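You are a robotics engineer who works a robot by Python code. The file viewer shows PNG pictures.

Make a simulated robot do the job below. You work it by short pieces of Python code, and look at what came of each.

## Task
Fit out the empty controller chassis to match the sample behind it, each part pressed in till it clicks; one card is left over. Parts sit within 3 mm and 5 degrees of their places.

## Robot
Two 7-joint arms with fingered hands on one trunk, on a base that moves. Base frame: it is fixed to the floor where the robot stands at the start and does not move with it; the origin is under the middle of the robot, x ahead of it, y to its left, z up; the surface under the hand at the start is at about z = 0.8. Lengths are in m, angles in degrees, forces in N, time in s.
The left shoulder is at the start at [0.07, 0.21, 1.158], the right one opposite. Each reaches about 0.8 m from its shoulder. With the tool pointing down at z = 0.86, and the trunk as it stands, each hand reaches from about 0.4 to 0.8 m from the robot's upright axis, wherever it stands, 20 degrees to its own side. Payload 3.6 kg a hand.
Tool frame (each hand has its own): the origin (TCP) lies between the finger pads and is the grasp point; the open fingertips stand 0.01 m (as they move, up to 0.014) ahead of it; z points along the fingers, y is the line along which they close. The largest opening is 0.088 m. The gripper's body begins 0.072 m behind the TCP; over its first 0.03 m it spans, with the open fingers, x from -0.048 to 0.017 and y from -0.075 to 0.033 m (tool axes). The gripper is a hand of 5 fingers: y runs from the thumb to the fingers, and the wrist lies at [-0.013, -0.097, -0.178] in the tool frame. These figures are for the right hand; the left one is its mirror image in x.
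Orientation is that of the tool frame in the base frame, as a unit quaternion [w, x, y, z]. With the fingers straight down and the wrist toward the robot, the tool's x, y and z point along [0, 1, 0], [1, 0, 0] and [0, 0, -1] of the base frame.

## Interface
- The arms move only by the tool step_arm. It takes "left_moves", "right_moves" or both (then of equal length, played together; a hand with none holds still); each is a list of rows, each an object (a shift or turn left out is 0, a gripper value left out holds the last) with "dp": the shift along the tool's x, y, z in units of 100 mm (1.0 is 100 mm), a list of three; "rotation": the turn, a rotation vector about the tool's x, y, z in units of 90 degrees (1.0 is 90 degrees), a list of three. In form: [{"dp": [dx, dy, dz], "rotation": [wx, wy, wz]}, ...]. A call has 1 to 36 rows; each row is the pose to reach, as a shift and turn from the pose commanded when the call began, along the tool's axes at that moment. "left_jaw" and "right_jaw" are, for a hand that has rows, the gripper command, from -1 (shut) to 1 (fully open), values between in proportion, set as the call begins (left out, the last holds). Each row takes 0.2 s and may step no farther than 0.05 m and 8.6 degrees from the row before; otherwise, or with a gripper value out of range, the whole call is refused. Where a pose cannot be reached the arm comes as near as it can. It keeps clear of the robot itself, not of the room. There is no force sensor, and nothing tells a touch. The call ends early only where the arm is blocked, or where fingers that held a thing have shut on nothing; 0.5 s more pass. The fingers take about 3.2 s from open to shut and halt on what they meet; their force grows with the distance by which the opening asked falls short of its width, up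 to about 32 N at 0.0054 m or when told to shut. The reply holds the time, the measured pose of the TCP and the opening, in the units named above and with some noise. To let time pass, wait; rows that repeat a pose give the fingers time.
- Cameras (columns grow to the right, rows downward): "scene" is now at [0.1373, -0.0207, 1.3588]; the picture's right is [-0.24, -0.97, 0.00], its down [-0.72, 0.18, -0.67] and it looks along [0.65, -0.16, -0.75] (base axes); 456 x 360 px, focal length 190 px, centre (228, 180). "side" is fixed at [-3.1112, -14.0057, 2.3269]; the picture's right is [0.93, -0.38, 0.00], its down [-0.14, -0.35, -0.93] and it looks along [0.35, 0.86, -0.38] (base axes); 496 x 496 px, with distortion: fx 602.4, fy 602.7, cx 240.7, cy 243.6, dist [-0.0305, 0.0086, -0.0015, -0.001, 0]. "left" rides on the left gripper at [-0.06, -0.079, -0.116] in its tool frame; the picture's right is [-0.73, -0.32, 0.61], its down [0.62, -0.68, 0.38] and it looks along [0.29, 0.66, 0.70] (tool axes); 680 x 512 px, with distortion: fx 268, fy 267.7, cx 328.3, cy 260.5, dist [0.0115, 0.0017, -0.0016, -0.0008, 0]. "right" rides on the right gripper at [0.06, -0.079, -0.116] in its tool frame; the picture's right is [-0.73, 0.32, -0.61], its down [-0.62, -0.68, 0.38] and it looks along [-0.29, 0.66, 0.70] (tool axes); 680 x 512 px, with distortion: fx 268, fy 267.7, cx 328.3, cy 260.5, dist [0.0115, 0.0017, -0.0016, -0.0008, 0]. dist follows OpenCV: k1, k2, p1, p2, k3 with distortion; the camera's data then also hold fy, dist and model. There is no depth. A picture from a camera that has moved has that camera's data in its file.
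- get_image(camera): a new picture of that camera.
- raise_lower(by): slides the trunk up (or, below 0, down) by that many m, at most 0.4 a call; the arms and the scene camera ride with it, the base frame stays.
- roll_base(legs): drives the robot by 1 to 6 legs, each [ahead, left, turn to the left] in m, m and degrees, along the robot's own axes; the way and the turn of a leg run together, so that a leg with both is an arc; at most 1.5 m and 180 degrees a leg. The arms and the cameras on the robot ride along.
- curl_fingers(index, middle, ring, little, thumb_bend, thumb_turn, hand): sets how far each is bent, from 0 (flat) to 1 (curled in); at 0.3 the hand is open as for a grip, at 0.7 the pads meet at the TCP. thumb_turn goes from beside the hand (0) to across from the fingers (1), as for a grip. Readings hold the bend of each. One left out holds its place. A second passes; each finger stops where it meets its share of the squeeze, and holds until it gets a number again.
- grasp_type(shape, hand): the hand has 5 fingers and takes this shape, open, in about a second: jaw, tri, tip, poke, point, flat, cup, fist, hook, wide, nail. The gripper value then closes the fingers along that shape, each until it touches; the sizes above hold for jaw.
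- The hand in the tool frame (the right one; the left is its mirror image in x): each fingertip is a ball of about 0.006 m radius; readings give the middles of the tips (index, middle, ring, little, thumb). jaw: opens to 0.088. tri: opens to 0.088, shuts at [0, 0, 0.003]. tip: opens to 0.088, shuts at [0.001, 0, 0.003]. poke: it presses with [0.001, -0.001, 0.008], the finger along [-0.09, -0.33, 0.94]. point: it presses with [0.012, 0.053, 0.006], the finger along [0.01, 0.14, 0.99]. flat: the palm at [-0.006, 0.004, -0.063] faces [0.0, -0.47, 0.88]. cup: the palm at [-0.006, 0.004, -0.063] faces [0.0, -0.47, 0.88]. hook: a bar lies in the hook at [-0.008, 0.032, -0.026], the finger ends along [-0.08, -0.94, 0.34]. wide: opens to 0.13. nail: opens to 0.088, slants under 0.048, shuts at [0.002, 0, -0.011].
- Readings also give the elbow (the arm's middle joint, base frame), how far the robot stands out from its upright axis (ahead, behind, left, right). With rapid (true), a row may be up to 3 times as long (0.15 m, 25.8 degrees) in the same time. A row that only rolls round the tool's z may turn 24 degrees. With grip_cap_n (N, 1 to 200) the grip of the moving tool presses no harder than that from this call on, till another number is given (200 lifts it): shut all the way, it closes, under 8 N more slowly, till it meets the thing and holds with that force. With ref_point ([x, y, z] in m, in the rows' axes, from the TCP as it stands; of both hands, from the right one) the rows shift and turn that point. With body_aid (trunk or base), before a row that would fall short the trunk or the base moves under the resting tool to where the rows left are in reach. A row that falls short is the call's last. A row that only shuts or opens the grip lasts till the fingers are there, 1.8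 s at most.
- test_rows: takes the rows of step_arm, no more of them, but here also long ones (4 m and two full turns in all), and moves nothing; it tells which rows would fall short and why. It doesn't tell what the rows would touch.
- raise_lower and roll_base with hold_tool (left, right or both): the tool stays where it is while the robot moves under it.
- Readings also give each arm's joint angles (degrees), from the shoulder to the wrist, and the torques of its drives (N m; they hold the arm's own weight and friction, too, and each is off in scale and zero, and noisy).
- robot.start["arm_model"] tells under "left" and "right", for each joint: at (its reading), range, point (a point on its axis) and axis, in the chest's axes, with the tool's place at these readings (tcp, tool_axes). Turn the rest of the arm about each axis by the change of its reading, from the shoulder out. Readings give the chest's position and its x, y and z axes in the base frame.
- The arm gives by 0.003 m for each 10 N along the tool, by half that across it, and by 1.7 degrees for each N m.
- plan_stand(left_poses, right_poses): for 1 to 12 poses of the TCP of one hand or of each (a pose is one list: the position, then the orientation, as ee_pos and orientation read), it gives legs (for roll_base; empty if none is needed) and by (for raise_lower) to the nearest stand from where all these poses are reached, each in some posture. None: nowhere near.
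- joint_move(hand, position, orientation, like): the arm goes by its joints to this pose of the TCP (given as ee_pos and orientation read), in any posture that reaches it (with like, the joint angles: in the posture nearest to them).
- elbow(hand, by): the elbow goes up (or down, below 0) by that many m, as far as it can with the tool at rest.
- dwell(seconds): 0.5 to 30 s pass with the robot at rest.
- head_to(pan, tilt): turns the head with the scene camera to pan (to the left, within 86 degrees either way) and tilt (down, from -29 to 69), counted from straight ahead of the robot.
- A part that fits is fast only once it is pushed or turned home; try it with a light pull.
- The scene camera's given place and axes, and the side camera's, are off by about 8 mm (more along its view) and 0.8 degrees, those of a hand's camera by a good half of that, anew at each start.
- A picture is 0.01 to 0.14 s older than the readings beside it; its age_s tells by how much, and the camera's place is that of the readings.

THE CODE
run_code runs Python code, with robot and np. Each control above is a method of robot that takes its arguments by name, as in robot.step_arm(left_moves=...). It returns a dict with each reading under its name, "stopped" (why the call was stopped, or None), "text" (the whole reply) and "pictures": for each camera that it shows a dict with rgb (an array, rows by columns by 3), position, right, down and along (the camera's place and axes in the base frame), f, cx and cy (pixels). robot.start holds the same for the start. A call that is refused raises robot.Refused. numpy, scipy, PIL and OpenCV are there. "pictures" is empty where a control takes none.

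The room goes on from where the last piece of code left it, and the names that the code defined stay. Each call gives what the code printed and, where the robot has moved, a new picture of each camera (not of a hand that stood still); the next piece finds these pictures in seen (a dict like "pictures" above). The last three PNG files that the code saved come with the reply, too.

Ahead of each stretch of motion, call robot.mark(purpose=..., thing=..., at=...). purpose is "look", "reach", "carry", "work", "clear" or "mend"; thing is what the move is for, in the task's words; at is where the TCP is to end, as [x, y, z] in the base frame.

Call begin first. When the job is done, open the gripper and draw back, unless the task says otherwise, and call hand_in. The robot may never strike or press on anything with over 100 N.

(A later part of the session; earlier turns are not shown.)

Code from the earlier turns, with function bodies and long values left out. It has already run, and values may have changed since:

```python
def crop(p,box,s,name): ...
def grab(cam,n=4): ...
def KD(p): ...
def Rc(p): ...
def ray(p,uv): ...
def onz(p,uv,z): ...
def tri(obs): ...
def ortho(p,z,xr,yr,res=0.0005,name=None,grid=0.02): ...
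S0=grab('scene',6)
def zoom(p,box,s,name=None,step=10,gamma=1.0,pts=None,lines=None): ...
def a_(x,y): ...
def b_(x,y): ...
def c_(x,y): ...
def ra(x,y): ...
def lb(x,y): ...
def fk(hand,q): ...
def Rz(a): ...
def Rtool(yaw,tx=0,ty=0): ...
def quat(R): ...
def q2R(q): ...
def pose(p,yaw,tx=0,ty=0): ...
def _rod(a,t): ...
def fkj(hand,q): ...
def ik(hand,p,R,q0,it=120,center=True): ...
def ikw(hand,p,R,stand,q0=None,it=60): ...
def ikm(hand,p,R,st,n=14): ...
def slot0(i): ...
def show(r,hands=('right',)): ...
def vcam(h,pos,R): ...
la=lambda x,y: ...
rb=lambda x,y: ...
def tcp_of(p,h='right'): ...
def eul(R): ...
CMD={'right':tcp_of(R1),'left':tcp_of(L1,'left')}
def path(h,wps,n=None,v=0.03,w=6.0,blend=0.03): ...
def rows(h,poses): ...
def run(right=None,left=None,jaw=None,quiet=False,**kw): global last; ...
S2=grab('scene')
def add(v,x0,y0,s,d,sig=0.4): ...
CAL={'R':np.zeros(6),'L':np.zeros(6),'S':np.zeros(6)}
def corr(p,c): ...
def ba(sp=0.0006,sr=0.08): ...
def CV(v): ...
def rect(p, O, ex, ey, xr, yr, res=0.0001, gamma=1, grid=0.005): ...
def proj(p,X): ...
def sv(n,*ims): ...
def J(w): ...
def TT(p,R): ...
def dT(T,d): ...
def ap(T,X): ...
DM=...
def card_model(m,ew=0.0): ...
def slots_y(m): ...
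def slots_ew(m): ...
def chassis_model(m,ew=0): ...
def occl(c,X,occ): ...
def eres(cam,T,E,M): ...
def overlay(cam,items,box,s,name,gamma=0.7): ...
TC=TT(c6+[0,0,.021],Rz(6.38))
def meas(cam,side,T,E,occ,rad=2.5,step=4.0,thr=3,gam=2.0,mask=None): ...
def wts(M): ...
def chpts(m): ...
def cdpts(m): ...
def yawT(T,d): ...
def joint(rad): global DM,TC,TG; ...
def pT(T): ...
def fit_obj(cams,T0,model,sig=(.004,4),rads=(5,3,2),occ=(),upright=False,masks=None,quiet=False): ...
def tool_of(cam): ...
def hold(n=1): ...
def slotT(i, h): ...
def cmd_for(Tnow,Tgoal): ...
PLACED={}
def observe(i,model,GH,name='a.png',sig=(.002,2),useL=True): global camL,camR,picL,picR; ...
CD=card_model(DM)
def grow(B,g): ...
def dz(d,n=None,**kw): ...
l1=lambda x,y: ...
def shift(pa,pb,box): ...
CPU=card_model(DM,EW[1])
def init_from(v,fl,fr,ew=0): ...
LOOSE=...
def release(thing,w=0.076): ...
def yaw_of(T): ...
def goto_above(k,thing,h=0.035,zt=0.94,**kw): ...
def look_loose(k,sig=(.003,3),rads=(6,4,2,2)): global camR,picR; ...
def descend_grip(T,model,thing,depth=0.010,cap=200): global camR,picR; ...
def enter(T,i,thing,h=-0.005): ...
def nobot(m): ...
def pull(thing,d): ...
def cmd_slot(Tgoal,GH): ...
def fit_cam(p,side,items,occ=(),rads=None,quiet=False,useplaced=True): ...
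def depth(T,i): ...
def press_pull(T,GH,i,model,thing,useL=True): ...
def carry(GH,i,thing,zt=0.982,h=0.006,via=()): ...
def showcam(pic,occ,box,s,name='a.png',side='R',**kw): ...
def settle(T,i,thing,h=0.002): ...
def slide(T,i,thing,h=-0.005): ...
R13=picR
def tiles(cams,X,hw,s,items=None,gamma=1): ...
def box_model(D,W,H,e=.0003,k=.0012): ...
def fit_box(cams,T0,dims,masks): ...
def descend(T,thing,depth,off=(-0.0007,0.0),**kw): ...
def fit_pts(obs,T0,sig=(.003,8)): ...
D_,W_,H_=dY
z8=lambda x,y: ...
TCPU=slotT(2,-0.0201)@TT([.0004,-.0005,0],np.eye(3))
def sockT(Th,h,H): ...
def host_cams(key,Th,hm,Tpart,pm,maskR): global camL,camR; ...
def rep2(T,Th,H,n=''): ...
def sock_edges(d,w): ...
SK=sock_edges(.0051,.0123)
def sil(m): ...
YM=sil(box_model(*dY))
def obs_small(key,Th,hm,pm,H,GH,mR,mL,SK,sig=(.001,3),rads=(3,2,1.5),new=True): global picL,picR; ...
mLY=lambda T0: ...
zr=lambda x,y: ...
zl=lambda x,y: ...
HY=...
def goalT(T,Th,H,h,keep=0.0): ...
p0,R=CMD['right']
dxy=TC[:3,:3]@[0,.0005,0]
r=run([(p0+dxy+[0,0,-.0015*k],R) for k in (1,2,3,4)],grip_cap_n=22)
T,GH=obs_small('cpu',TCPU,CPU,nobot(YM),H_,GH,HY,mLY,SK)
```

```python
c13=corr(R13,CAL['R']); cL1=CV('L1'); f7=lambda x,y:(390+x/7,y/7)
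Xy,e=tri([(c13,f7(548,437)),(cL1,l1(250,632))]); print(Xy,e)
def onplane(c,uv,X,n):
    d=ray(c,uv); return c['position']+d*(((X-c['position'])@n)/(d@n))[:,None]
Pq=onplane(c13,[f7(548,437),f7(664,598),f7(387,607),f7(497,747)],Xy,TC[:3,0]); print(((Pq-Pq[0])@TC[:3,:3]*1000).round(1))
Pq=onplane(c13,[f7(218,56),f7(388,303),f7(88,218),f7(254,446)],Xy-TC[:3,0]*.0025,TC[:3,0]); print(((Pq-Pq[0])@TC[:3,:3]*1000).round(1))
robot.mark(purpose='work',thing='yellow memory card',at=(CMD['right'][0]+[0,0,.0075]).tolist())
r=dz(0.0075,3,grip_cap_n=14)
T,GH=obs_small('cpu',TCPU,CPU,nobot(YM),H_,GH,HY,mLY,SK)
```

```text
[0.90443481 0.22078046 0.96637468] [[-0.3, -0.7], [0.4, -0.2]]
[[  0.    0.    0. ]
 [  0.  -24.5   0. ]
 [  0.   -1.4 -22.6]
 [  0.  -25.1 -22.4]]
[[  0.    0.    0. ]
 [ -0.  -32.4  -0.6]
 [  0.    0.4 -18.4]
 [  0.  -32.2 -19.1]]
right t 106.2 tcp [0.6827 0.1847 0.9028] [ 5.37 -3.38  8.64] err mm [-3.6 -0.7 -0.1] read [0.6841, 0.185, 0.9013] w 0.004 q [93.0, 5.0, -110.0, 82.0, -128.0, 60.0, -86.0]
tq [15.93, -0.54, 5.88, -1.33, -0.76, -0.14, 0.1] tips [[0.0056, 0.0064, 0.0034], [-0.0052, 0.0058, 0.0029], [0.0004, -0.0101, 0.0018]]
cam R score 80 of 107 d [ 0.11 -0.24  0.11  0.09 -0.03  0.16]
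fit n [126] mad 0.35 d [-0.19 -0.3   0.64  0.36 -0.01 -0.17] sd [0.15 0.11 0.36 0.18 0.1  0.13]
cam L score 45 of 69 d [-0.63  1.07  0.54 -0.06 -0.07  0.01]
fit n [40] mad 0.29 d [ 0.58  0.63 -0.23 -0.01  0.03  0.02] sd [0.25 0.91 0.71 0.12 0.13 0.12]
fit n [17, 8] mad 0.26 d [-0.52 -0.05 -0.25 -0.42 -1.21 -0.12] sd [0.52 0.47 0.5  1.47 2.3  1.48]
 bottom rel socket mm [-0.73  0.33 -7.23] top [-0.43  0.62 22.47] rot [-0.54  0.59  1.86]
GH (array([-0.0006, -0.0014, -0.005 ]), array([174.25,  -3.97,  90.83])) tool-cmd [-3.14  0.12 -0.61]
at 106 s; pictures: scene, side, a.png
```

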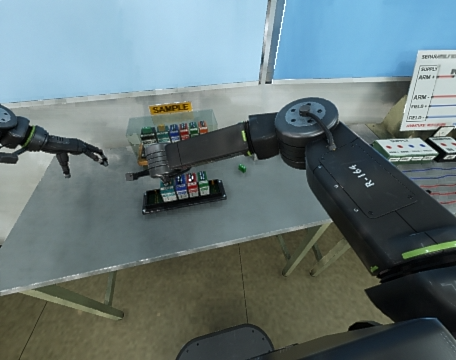

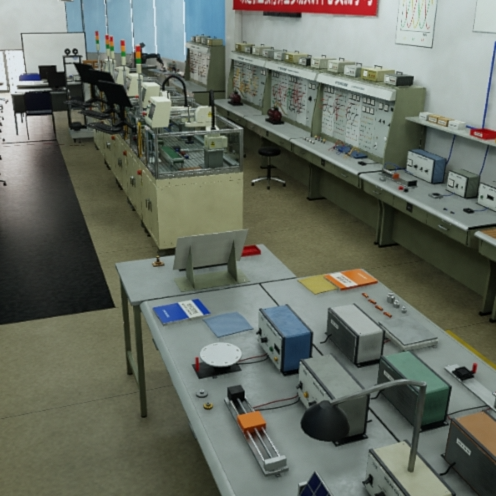

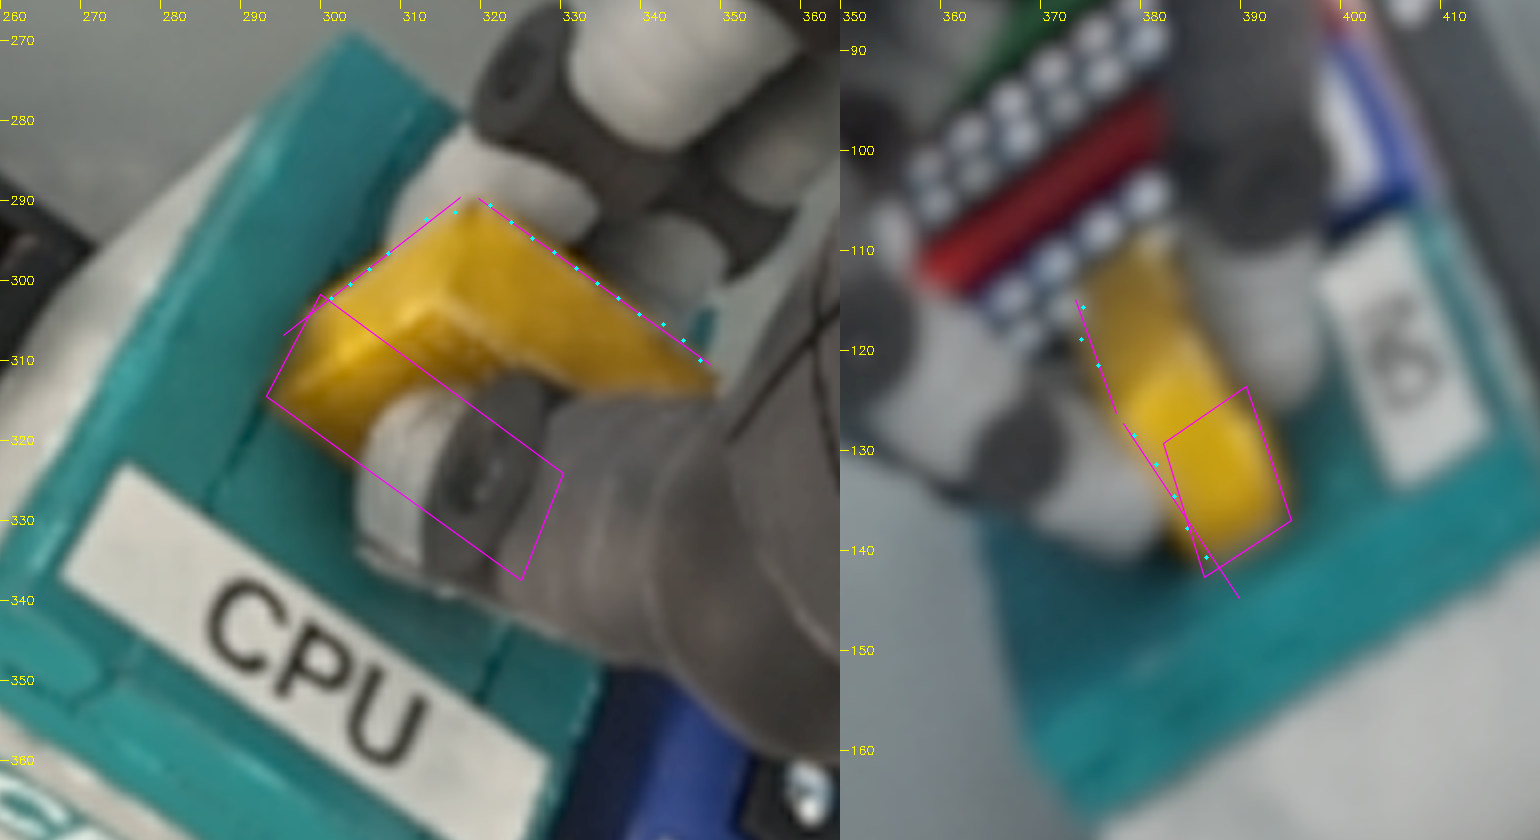

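```python
Rb=Rz(6.5)
for z in (.1,.2,.3,.5,.7): print(z,((onz(CV('R2'),[(35,485),(5,428),(30,510)],z)-[.1114,.036,0])@Rb)[:,:2].round(3).tolist())
print('right leg',onz(S2,[(283,274)],0).round(3),onz(S0,[(265,253)],0).round(3),'table edge',onz(S2,[(352,219),(0,291)],.8).round(3))
TB={'pow':([.831,-.33,.862],110.6),'powu':([.831,-.33,.915],110.6),'s1':([*slot0(1),.87],6.6),'s1u':([*slot0(1),.98],6.6),'s6':([*slot0(6),.87],6.6),'s6u':([*slot0(6),.95],6.6),'or':([.93,-.26,.862],-5),'plug':([.796,-.087,.82],-56)}
res=[]
for x in (.24,.28,.32):
  for y in (-.12,-.06,0):
    for h in (10,20,30):
      for z in (1.157,1.22,1.28):
        st=(x,y,h,z);m=[]
        for n,(p,yw) in TB.items():
            q,e,mg,P=ikw('right',p,Rtool(yw),st,q0=[86, 69, -115, 75, -44, 68, 66] if yw>60 else [100,10,-122,94,-126,56,-83],it=45); m.append(mg if e<.001 else -e*1000)
        res.append((min(m),st,np.round(m)))
res.sort(key=lambda a:-a[0])
for a in res[:14]: print(a)
```

```text
0.1 [[0.219, -0.132], [0.224, 0.001], [0.2, -0.168]]
0.2 [[0.232, -0.124], [0.236, -0.004], [0.214, -0.156]]
0.3 [[0.244, -0.115], [0.248, -0.01], [0.229, -0.143]]
0.5 [[0.269, -0.098], [0.272, -0.021], [0.258, -0.119]]
0.7 [[0.294, -0.081], [0.296, -0.032], [0.287, -0.094]]
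right leg [[ 0.578 -0.379  0.   ]] [[ 0.577 -0.4    0.   ]] table edge [[ 0.521 -0.418  0.8  ]
 [ 0.437  0.601  0.8  ]]
(np.float64(7.852938389745475), (0.24, -0.12, 30, 1.28), array([19., 16.,  9., 10., 10., 10., 21.,  8.]))
(np.float64(7.503322625589107), (0.24, -0.06, 30, 1.28), array([11., 10., 11., 12.,  8.,  8., 21.,  8.]))
(np.float64(7.33878309017868), (0.24, -0.06, 20, 1.28), array([ 7.,  8.,  8.,  9., 11., 11., 26.,  8.]))
(np.float64(6.663254787869832), (0.28, -0.12, 30, 1.28), array([25., 21.,  7.,  8.,  8.,  9., 13.,  7.]))
(np.float64(6.160739311121745), (0.28, -0.06, 20, 1.28), array([16., 14.,  6.,  6.,  8., 10., 18.,  7.]))
(np.float64(5.979596133915692), (0.24, -0.12, 30, 1.22), array([16., 11., 10., 11., 10., 11., 26.,  6.]))
(np.float64(5.826397586946882), (0.28, -0.06, 20, 1.22), array([13.,  9.,  6.,  7.,  9., 12., 25.,  6.]))
(np.float64(5.582961412819955), (0.24, -0.06, 20, 1.22), array([ 8.,  6.,  9.,  9., 10., 12., 26.,  7.]))
(np.float64(5.500491558457497), (0.28, 0, 20, 1.28), array([ 8.,  7.,  9., 11.,  6.,  6., 20.,  7.]))
(np.float64(5.119234199734777), (0.28, -0.12, 30, 1.22), array([20., 14.,  8.,  8.,  8., 11., 20.,  5.]))
(np.float64(4.5908762274883514), (0.24, -0.06, 30, 1.22), array([ 9.,  5., 11., 13.,  7.,  9., 26.,  5.]))
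(np.float64(4.328958954721571), (0.28, -0.06, 30, 1.28), array([19., 15.,  9., 11.,  4.,  5., 13.,  6.]))
(np.float64(4.304286649421037), (0.32, -0.12, 30, 1.28), array([31., 25.,  4.,  4.,  6.,  8.,  8.,  6.]))
(np.float64(4.254443327216997), (0.32, -0.12, 30, 1.22), array([24., 17.,  4.,  5.,  7., 11., 15.,  4.]))
at 106 s; pictures: none, as the robot has not moved
```

```python
PLACED['yellow']=(sockT(TCPU,-.0075,H_),nobot(YM)); LOOSE.pop('yellow')
stB=(0.25,-0.09,23,1.24)
q,e,mg,P=ikw('left',[.70,.40,.96],Rtool(-65),stB,q0=last['left_joint angles'],it=100); print(e,mg,q.round())
r=release('yellow memory card',0.03)
p0,Q=CMD['right']
robot.mark(purpose='reach',thing='orange output card',at=[0.92,-0.26,1.01])
r=run(path('right',[([p0[0],p0[1],.945],Q),([.705,-.317,.93],Rtool(-21.5))],v=0.032,blend=.02),jaw=J(0.076))
r=robot.raise_lower(by=0.083); show(r,('right','left'))
r=robot.roll_base(legs=[[0.102,-0.157,16.5]]); show(r,('right','left')); print(r['robot x, y, heading'],r['chest position']); last=r
picR=grab('right');picL=grab('left');S3=grab('scene')
```

```text
2.410832024269893e-16 8.099253501487155 [  85.   37. -105.   44.  139.  -73.  -93.]
right t 107.8 tcp [0.6836 0.1854 0.9032] [ 5.53 -3.39  8.81] err mm [-2.7  0.   0.4] read [0.683, 0.1862, 0.9019] w 0.0303 q [93.0, 5.0, -110.0, 82.0, -127.0, 60.0, -86.0]
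right t 112.7 tcp [ 0.7039 -0.3176  0.9308] [ -0.05   0.19 -21.44] err mm [-1.1 -0.6  0.8] read [0.7033, -0.3182, 0.9295] w 0.0762 q [107.0, 71.0, -120.0, 101.0, -123.0, 58.0, -110.0]
t 114.2 stopped None
right [0.7033, -0.3192, 1.0129] [ -0.03   0.16 -21.6 ] w 0.0762 q [109.1, 70.6, -122.4, 100.9, -122.4, 57.8, -108.9]
left [0.6999, 0.4001, 1.0413] [ -0.14  -0.09 -64.93] w 0.0876 q [86.4, 43.8, -86.7, 51.5, 121.9, -73.6, -69.1]
t 116.6 stopped None
right [0.9175, -0.2586, 1.0121] [-0.16 -0.01 -4.94] w 0.0762 q [109.3, 70.7, -122.4, 101.1, -122.7, 58.0, -108.7]
left [0.7083, 0.429, 1.0409] [ -0.15  -0.07 -48.42] w 0.0876 q [86.4, 43.8, -86.7, 51.5, 121.9, -73.7, -69.1]
[0.2521, -0.0915, 23.2] [0.2518, -0.0868, 1.239]
at 117 s; pictures: scene, right, left, side
```

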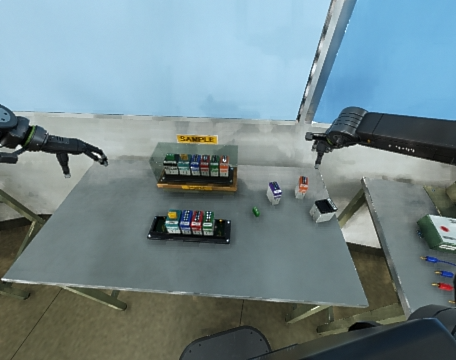

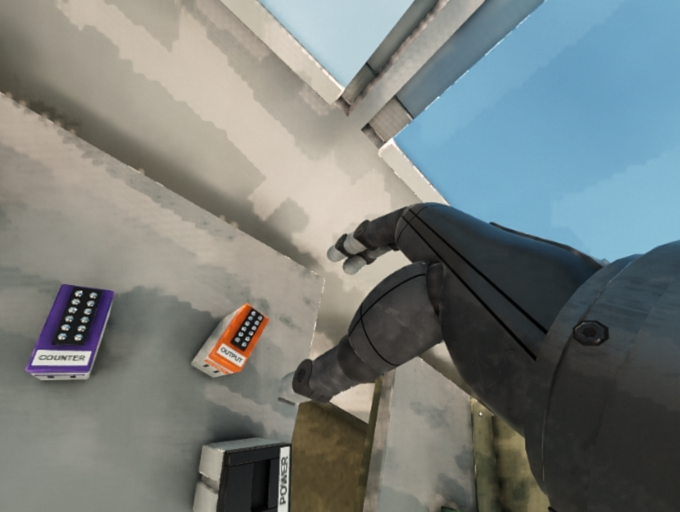

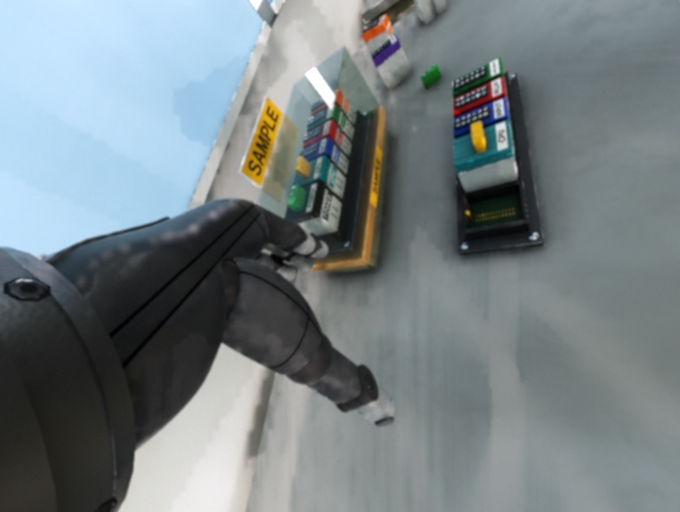

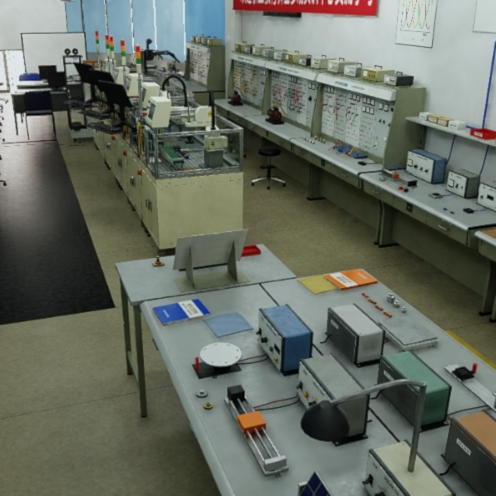

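```python
R17=picR
for h,pic in (('right',picR),('left',picL)):
    p,R=tcp_of(pic,h); CMD[h]=((p+np.array(r[h+'_ee_pos'])+[0,0,.001])/2,R)
OFF=np.zeros(3); OFFC=np.array([0.,0.0005,0.])
T=LOOSE['orange'][0]; p=T[:3,3]+[0,0,.035]
robot.mark(purpose='reach',thing='orange output card',at=p.tolist())
r=run(path('right',[(p,Rtool(yaw_of(T)))],v=0.028))
T=look_loose('orange')
if np.linalg.norm(T[:3,3]-LOOSE['orange'][0][:3,3])<0.005: T,GH=descend_grip(T,CD,'orange output card')
```

```text
right t 119.4 tcp [ 0.9303 -0.2596  0.9083] [-0.23  0.03 -5.21] err mm [0.1 0.8 0.9] read [0.9295, -0.259, 0.9057] w 0.0762 q [92.0, 64.0, -121.0, 91.0, -133.0, 46.0, -99.0]
fit n [153] mad 0.37 d [ 0.31 -0.71  1.15 -0.    0.    0.08] sd [0.11 0.11 0.29 0.01 0.01 0.16]
orange (array([ 0.9305, -0.2611,  0.8736]), array([-0.  ,  0.  , -5.17]))
right t 120.7 tcp [ 0.9289 -0.2588  0.8638] [-0.13  0.11 -5.  ] err mm [-0.5  2.5  1. ] read [0.9299, -0.26, 0.8631] w 0.0762 q [85.0, 61.0, -121.0, 86.0, -138.0, 41.0, -93.0]
right t 122.8 tcp [ 0.9287 -0.2591  0.8637] [-0.16  0.11 -5.01] err mm [-0.7  2.3  1. ] read [0.9296, -0.2603, 0.8631] w 0.0432 q [85.0, 61.0, -121.0, 86.0, -138.0, 41.0, -93.0]
[[0.0062, 0.0336, 0.0041], [-0.0075, 0.0332, 0.0027], [-0.0004, -0.0296, 0.0037]]
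fit n [116] mad 0.25 d [-0.73  1.12 -0.38  0.08  0.13 -0.24] sd [0.31 0.22 0.57 0.1  0.15 0.17]
(array([ 0.9299, -0.2599,  0.8732]), array([ 0.08,  0.13, -5.42])) (array([-0.0008,  0.0012, -0.0095]), array([-179.76,   -0.03,   90.41]))
at 123 s; pictures: scene, right, side, a.png, b.png
```

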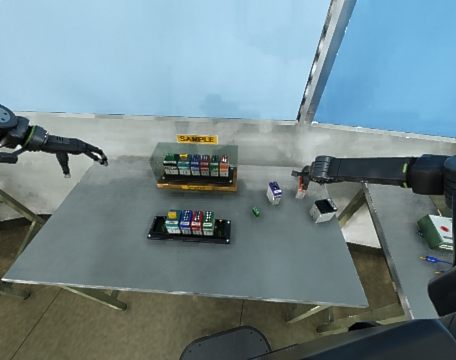

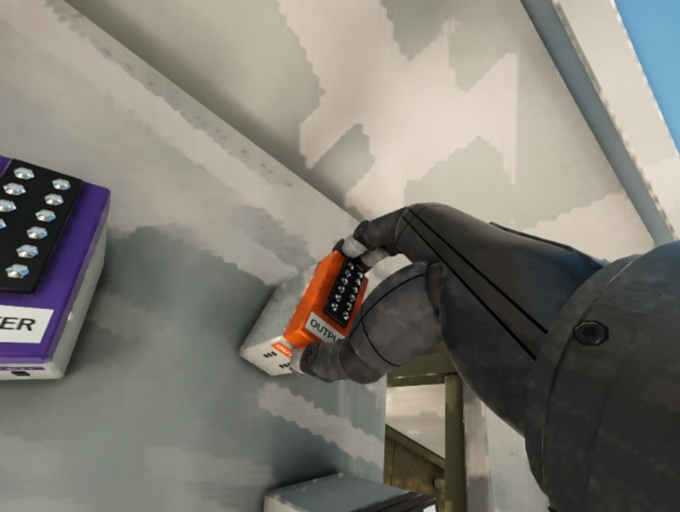

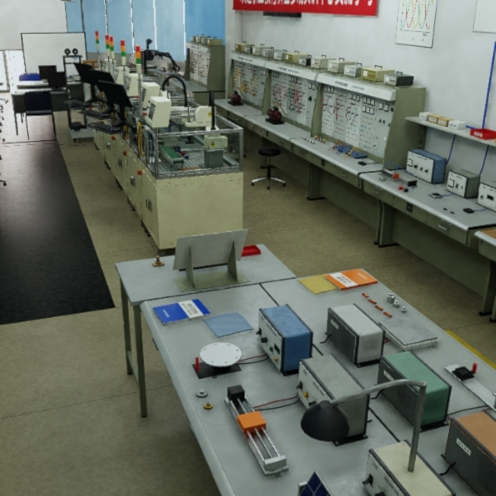

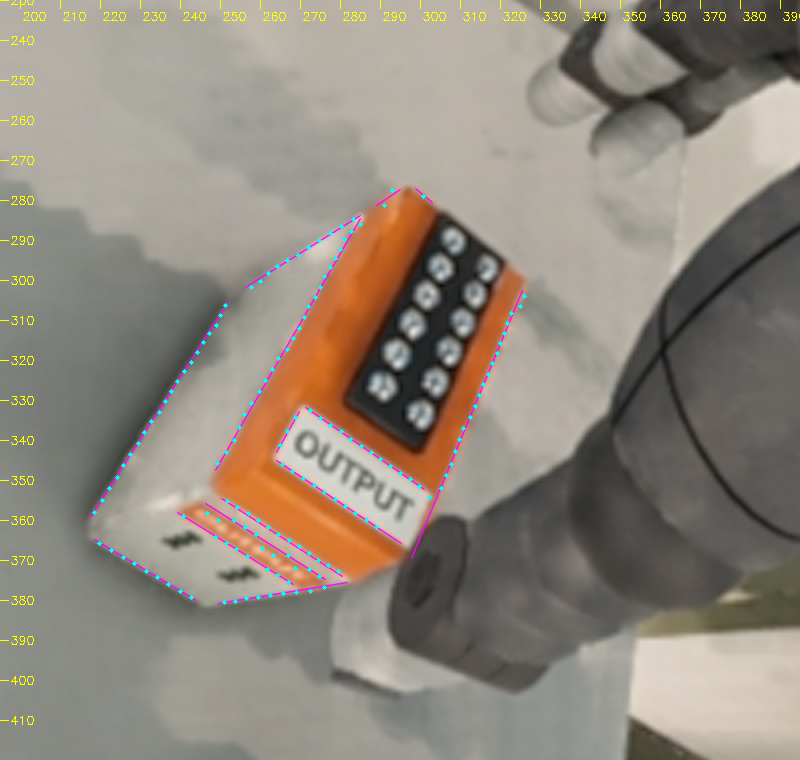

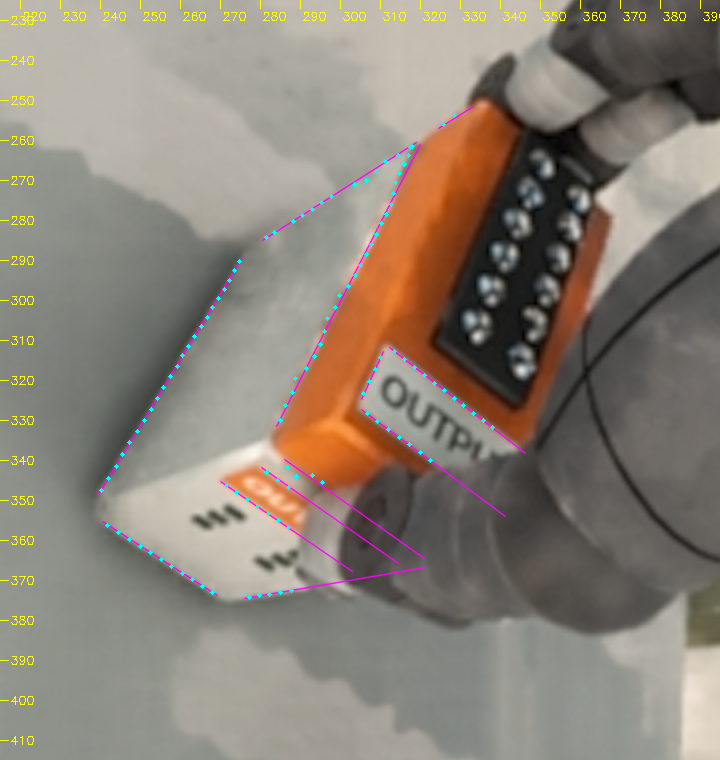

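```python
LOOSE.pop('orange'); OFFC=np.array([0.,0.001,0.0007])
p,R=cmd_slot(slotT(6,.05),GH); p0,Q=CMD['right']
robot.mark(purpose='carry',thing='orange output card',at=p.tolist())
r=run(path('right',[([p0[0],p0[1],.96],Q),([p[0],p[1]-.02,.968],R),(p,R)],v=0.027,blend=0.02))
T,GH=observe(6,CD,GH,useL=False); print(pT(GH))
showcam(picR,[(T,CD[1])],(0,120,400,450),3.5,'b.png',useplaced=True);
```

```text
right t 128.4 tcp [0.6975 0.0316 0.9452] [-0.43  0.01  6.94] err mm [-0.3  0.8  0.8] read [0.6966, 0.0298, 0.944] w 0.0418 q [106.0, 18.0, -130.0, 120.0, -129.0, 73.0, -50.0]
cam R score 17 of 21 d [ 0.4   0.35 -0.18 -0.03  0.01  0.08]
fit n [110] mad 0.25 d [-0.68 -0.17 -0.1  -1.15  0.02  0.56] sd [0.29 0.21 0.53 0.12 0.14 0.18]
R only bottom rel rim mm [-1.33 -2.54 50.2 ] top [-1.27 -0.85 50.18] rot [-1.3   0.05  0.56]
tool [0.6972 0.0311 0.9454] tool-cmd [-0.51  0.24  0.97]
(array([-0.001 ,  0.0005, -0.0094]), array([179.09,  -0.05,  89.85]))
cam R score 217 of 308 d [ 0.54  0.34 -0.05 -0.21 -0.16  0.05]
at 128 s; pictures: scene, right, side, a.png, b.png
```

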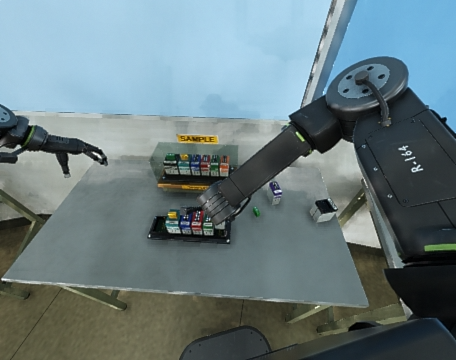

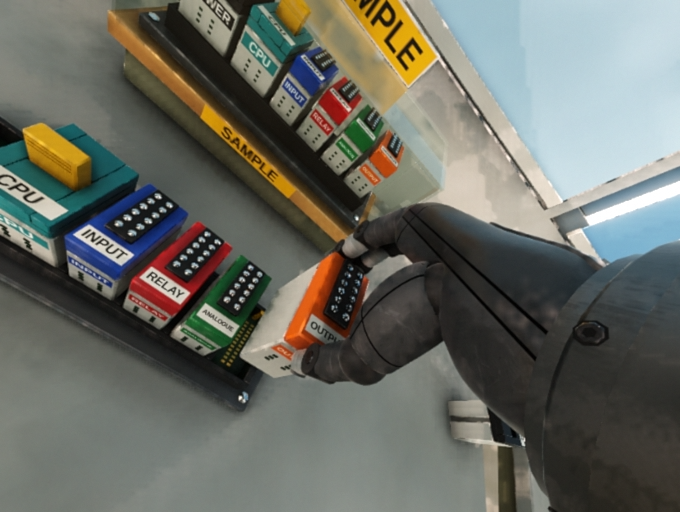

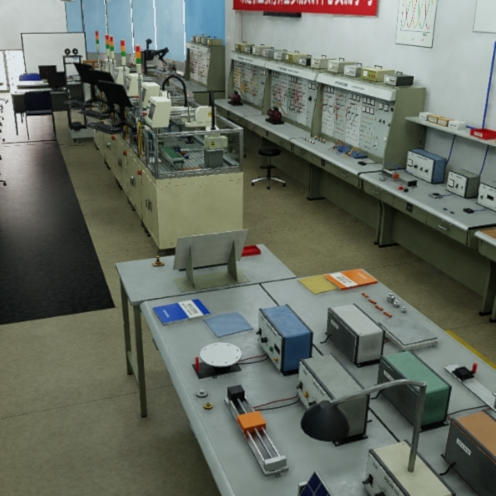

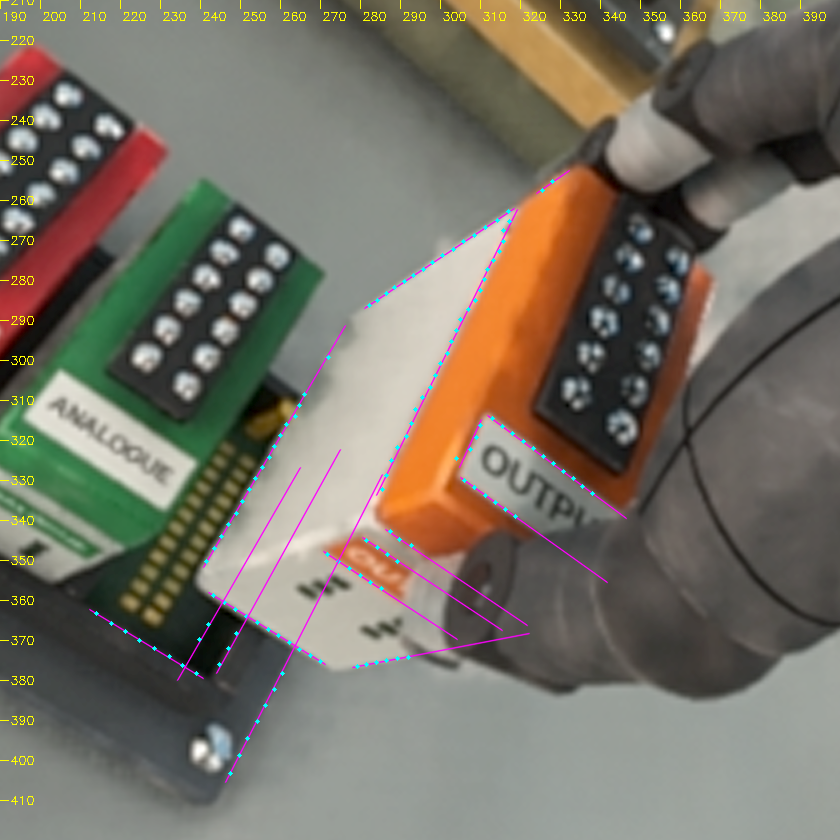

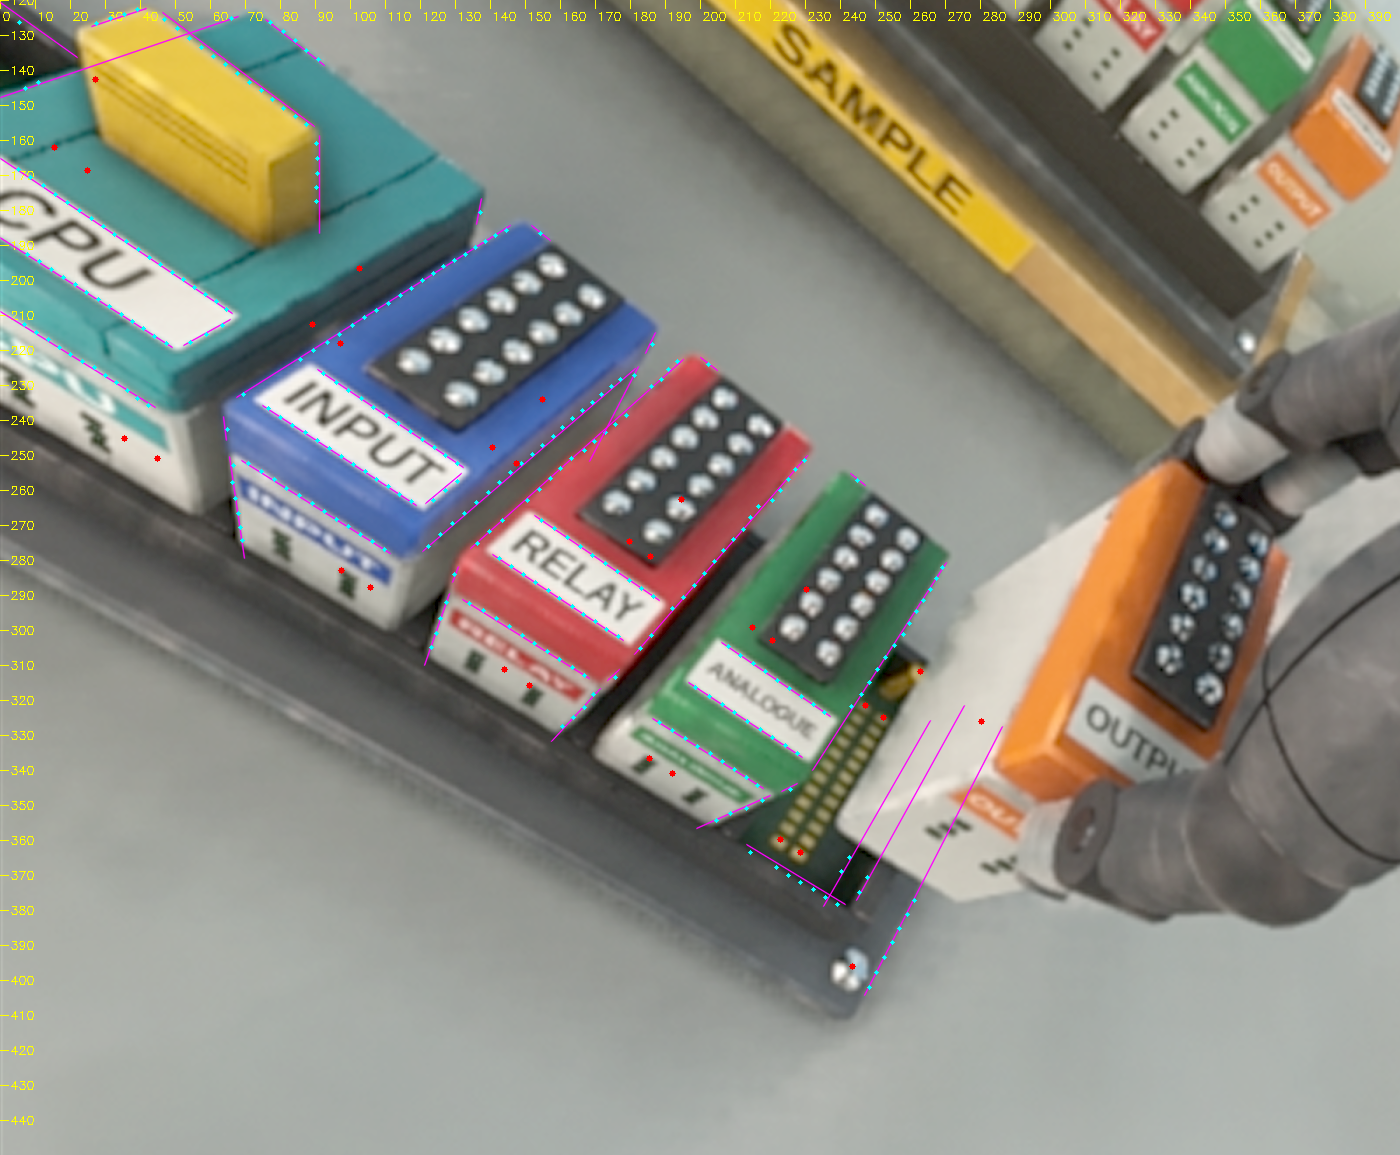

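```python
BI=TT([.0002,-.0002,0],np.eye(3))
for k,i in (('green',5),('red',4),('blue',3),('cpu',2)): PLACED[k]=(slotT(i,-.0203)@TT([.0004,-.0004,0],np.eye(3)),PLACED[k][1])
p,R=cmd_for(T,slotT(6,.003)@BI); p1,_=cmd_for(T,slotT(6,.03)@BI)
robot.mark(purpose='carry',thing='orange output card',at=p.tolist())
r=run(path('right',[(p1,R),(p,R)],n=5))
GH6=GH.copy()
T,GH=observe(6,CD,GH6,sig=(.0005,.3),useL=False); print(pT(GH))
cam=showcam(picR,[(T,CD[1])],(100,200,400,450),4.5,'b.png',useplaced=True)
rep2(tool_of(cam)@GH,slotT(6,0)@TT([0,0,-DM['H']],np.eye(3)),DM['H'],'with seated cards')
```

```text
right t 129.9 tcp [0.6978 0.033  0.8976] [ 1.   -0.38  6.28] err mm [-1.3  1.1  0.3] read [0.6984, 0.0332, 0.8965] w 0.0418 q [98.0, 16.0, -132.0, 116.0, -136.0, 72.0, -45.0]
cam R score 5 of 6 d [ 0.28  0.11 -0.01 -0.01  0.01 -0.  ]
fit n [84] mad 0.23 d [ 0.05  0.56 -0.12 -0.65 -0.01 -0.55] sd [0.19 0.14 0.37 0.15 0.1  0.18]
R only bottom rel rim mm [-0.    0.28  2.34] top [-0.46  1.02  2.34] rot [-0.56 -0.35 -0.58]
tool [0.6979 0.0327 0.8977] tool-cmd [-1.23  0.82  0.44]
(array([-0.0004,  0.0006, -0.0093]), array([178.44,  -0.02,  90.4 ]))
cam R score 257 of 342 d [ 0.49  0.16  0.5  -0.07 -0.01  0.02]
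with seated cards bottom rel socket mm [ 0.13 -0.08  1.99] top [-0.25  0.65 76.62] rot [-0.55 -0.29 -0.63]
at 130 s; pictures: scene, right, side, a.png, b.png
```

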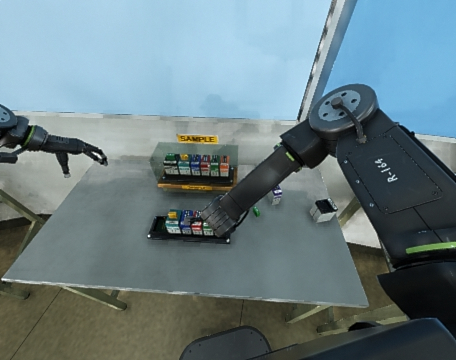

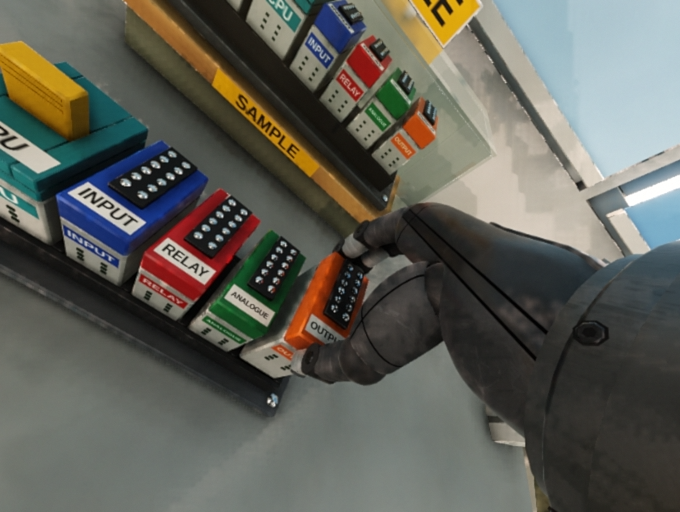

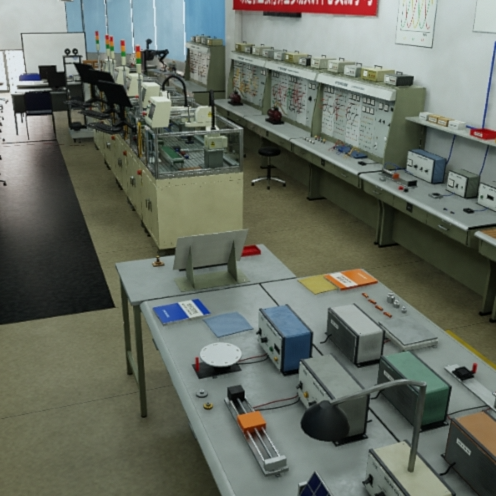

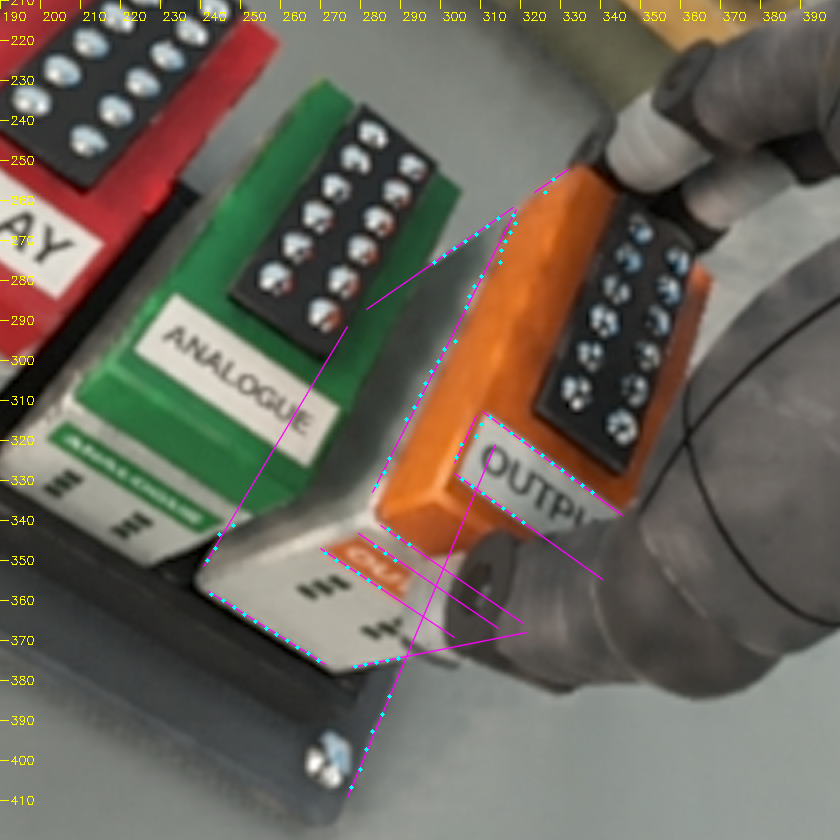

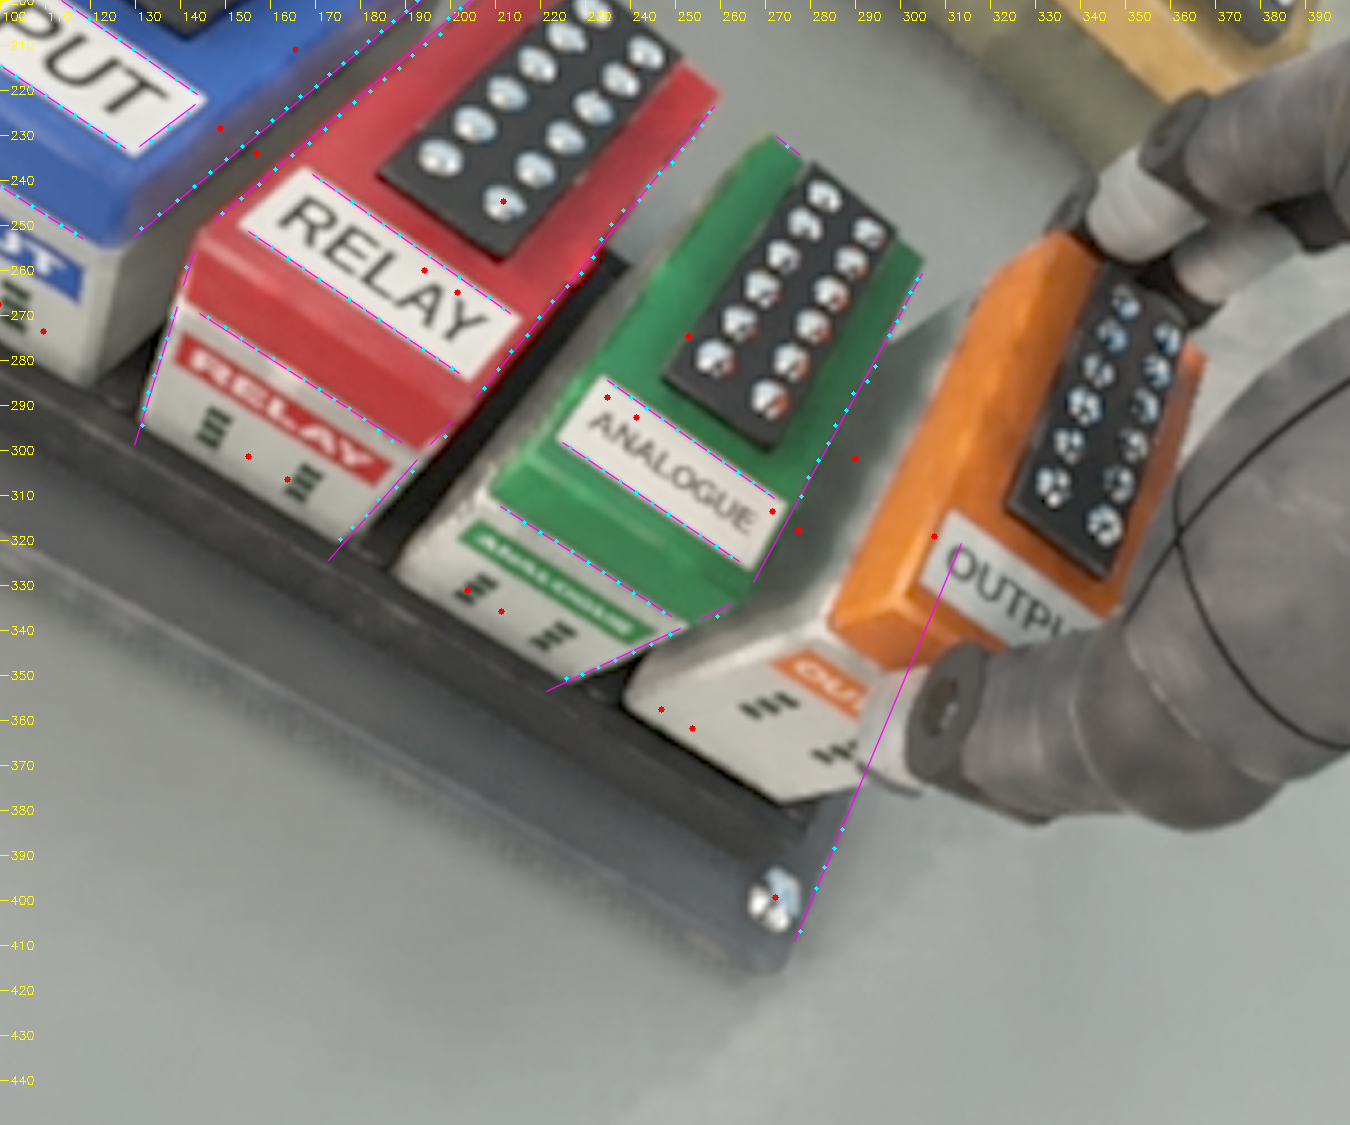

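```python
fit_cam.__defaults__=((),None,False,True); observe.__defaults__=('a.png',(.0005,.3),False)
robot.mark(purpose='carry',thing='orange output card',at=(CMD['right'][0]+[0,0,-.007]).tolist())
r=dz(-0.007,3)
T,GH=observe(6,nobot(CD),GH6)
if depth(T,6)<-0.0035: T,GH=press_pull(T,GH6,6,CD,'orange output card',useL=False)
```

```text
right t 130.9 tcp [0.6981 0.0333 0.8921] [ 0.95 -0.4   6.3 ] err mm [-1.   1.4  1.8] read [0.6979, 0.0336, 0.8904] w 0.0418 q [98.0, 16.0, -133.0, 115.0, -137.0, 72.0, -45.0]
tq [12.47, -0.64, 3.66, 0.1, -0.55, 0.5, 0.07] tips [[0.0066, 0.0332, 0.0042], [-0.0081, 0.0322, 0.0029], [-0.0013, -0.0309, 0.0025]]
cam R score 210 of 272 d [-0.81  0.83  0.16  0.02  0.16  0.09]
fit n [65] mad 0.42 d [-0.31 -0.08  0.5  -0.04 -0.16 -0.28] sd [0.39 0.23 0.72 0.22 0.25 0.35]
R only bottom rel rim mm [-0.25  0.74 -3.38] top [-1.11  0.79 -3.39] rot [-0.03 -0.66 -0.4 ]
tool [0.6976 0.0331 0.8914] tool-cmd [-1.53  1.18  1.09]
at 131 s; pictures: scene, right, side, a.png
```

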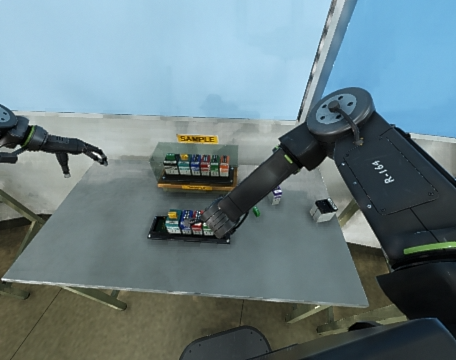

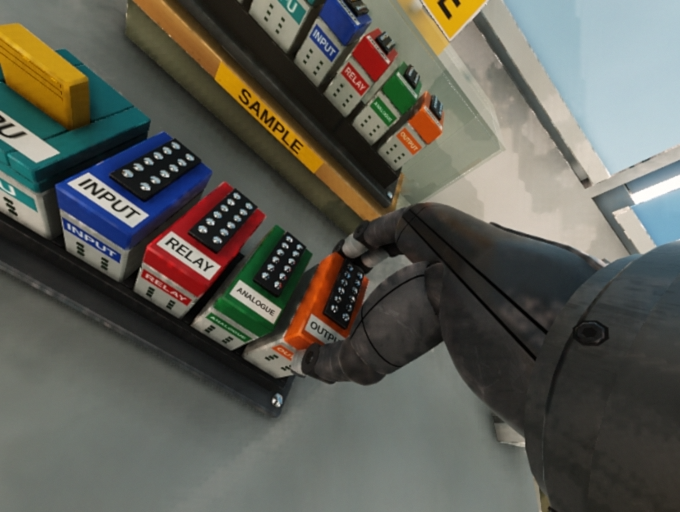

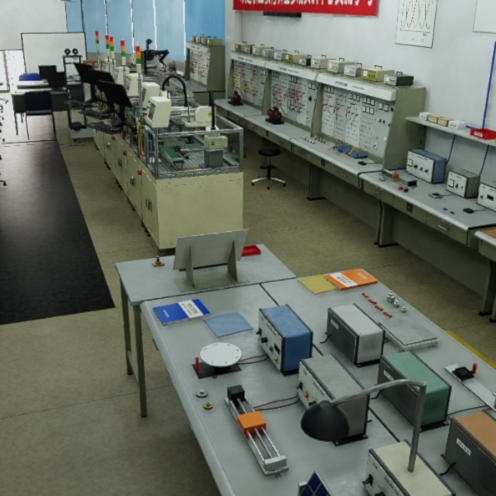

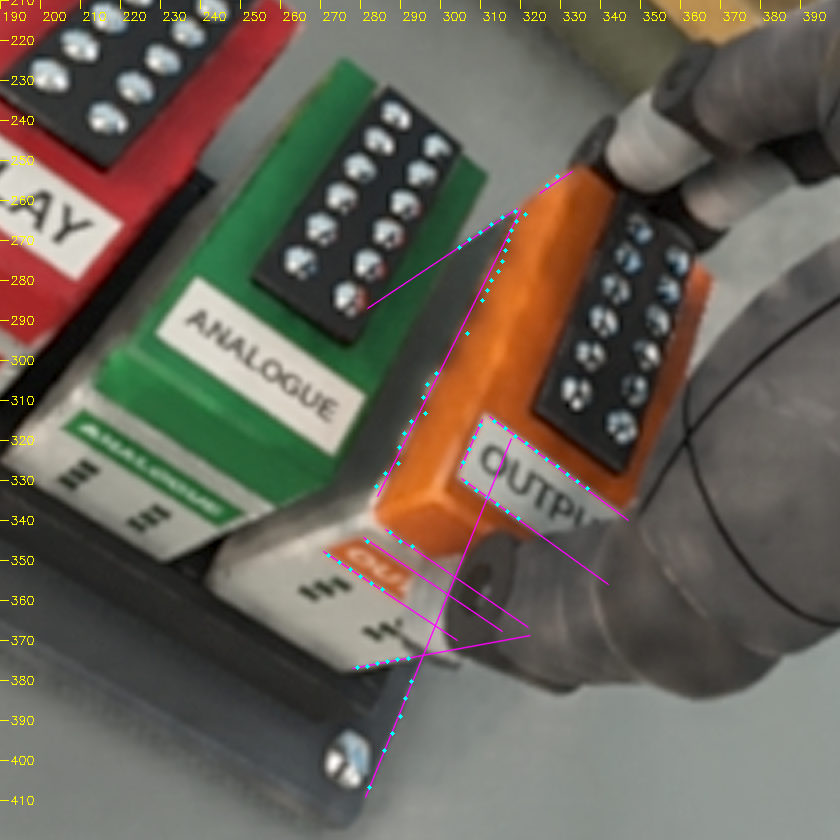

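```python
p0,R=CMD['right']; p=p0+[.0007,-.0006,-.0245]
robot.mark(purpose='work',thing='orange output card',at=p.tolist())
r=run(path('right',[(p,R)],n=7)); print(r['right_joint torques'])
T,GH=observe(6,nobot(CD),GH6)
if depth(T,6)<-0.0185:
    r=pull('orange output card',0.011); T,GH=observe(6,nobot(CD),GH6)
```

```text
right t 132.6 tcp [0.6994 0.0333 0.8728] [ 1.02 -0.58  6.34] err mm [-0.4  2.   6.9] read [0.6997, 0.0318, 0.8728] w 0.0418 q [95.0, 16.0, -134.0, 112.0, -139.0, 71.0, -44.0]
[5.09, -0.49, -1.73, 0.52, 0.78, -0.58, -0.14]
cam R score 260 of 340 d [ 1.27  0.66 -1.01 -0.06 -0.11  0.09]
fit n [50] mad 1.1 d [-0.01  0.13  0.28  3.8   3.49  0.03] sd [0.29 0.25 0.57 0.7  0.5  0.28]
R only bottom rel rim mm [ -3.89   5.28 -21.02] top [  0.07   0.05 -21.3 ] rot [4.03 3.03 0.14]
tool [0.6985 0.0323 0.8737] tool-cmd [-1.27  0.97  7.9 ]
right t 133.5 tcp [0.6985 0.0325 0.8754] [ 0.91 -0.21  6.26] err mm [-1.3  1.2 -1.4] read [0.6987, 0.0323, 0.8735] w 0.0418 q [96.0, 16.0, -134.0, 113.0, -139.0, 72.0, -44.0]
tq [14.36, 1.36, 3.29, 0.06, -0.38, 1.05, 0.06] tips [[0.0072, 0.033, 0.0043], [-0.0081, 0.0322, 0.0029], [-0.0013, -0.0309, 0.0025]]
cam R score 263 of 339 d [ 0.41  0.44  0.35  0.05 -0.1   0.04]
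fit n [54] mad 0.6 d [ 0.3   0.89 -0.2  -0.01  0.58  0.74] sd [0.27 0.25 0.51 0.28 0.26 0.35]
R only bottom rel rim mm [ -0.06   0.78 -20.43] top [  0.49   0.65 -20.43] rot [0.1  0.42 0.74]
tool [0.6986 0.0321 0.8751] tool-cmd [-1.19  0.8  -1.75]
at 134 s; pictures: scene, right, side, a.png
```

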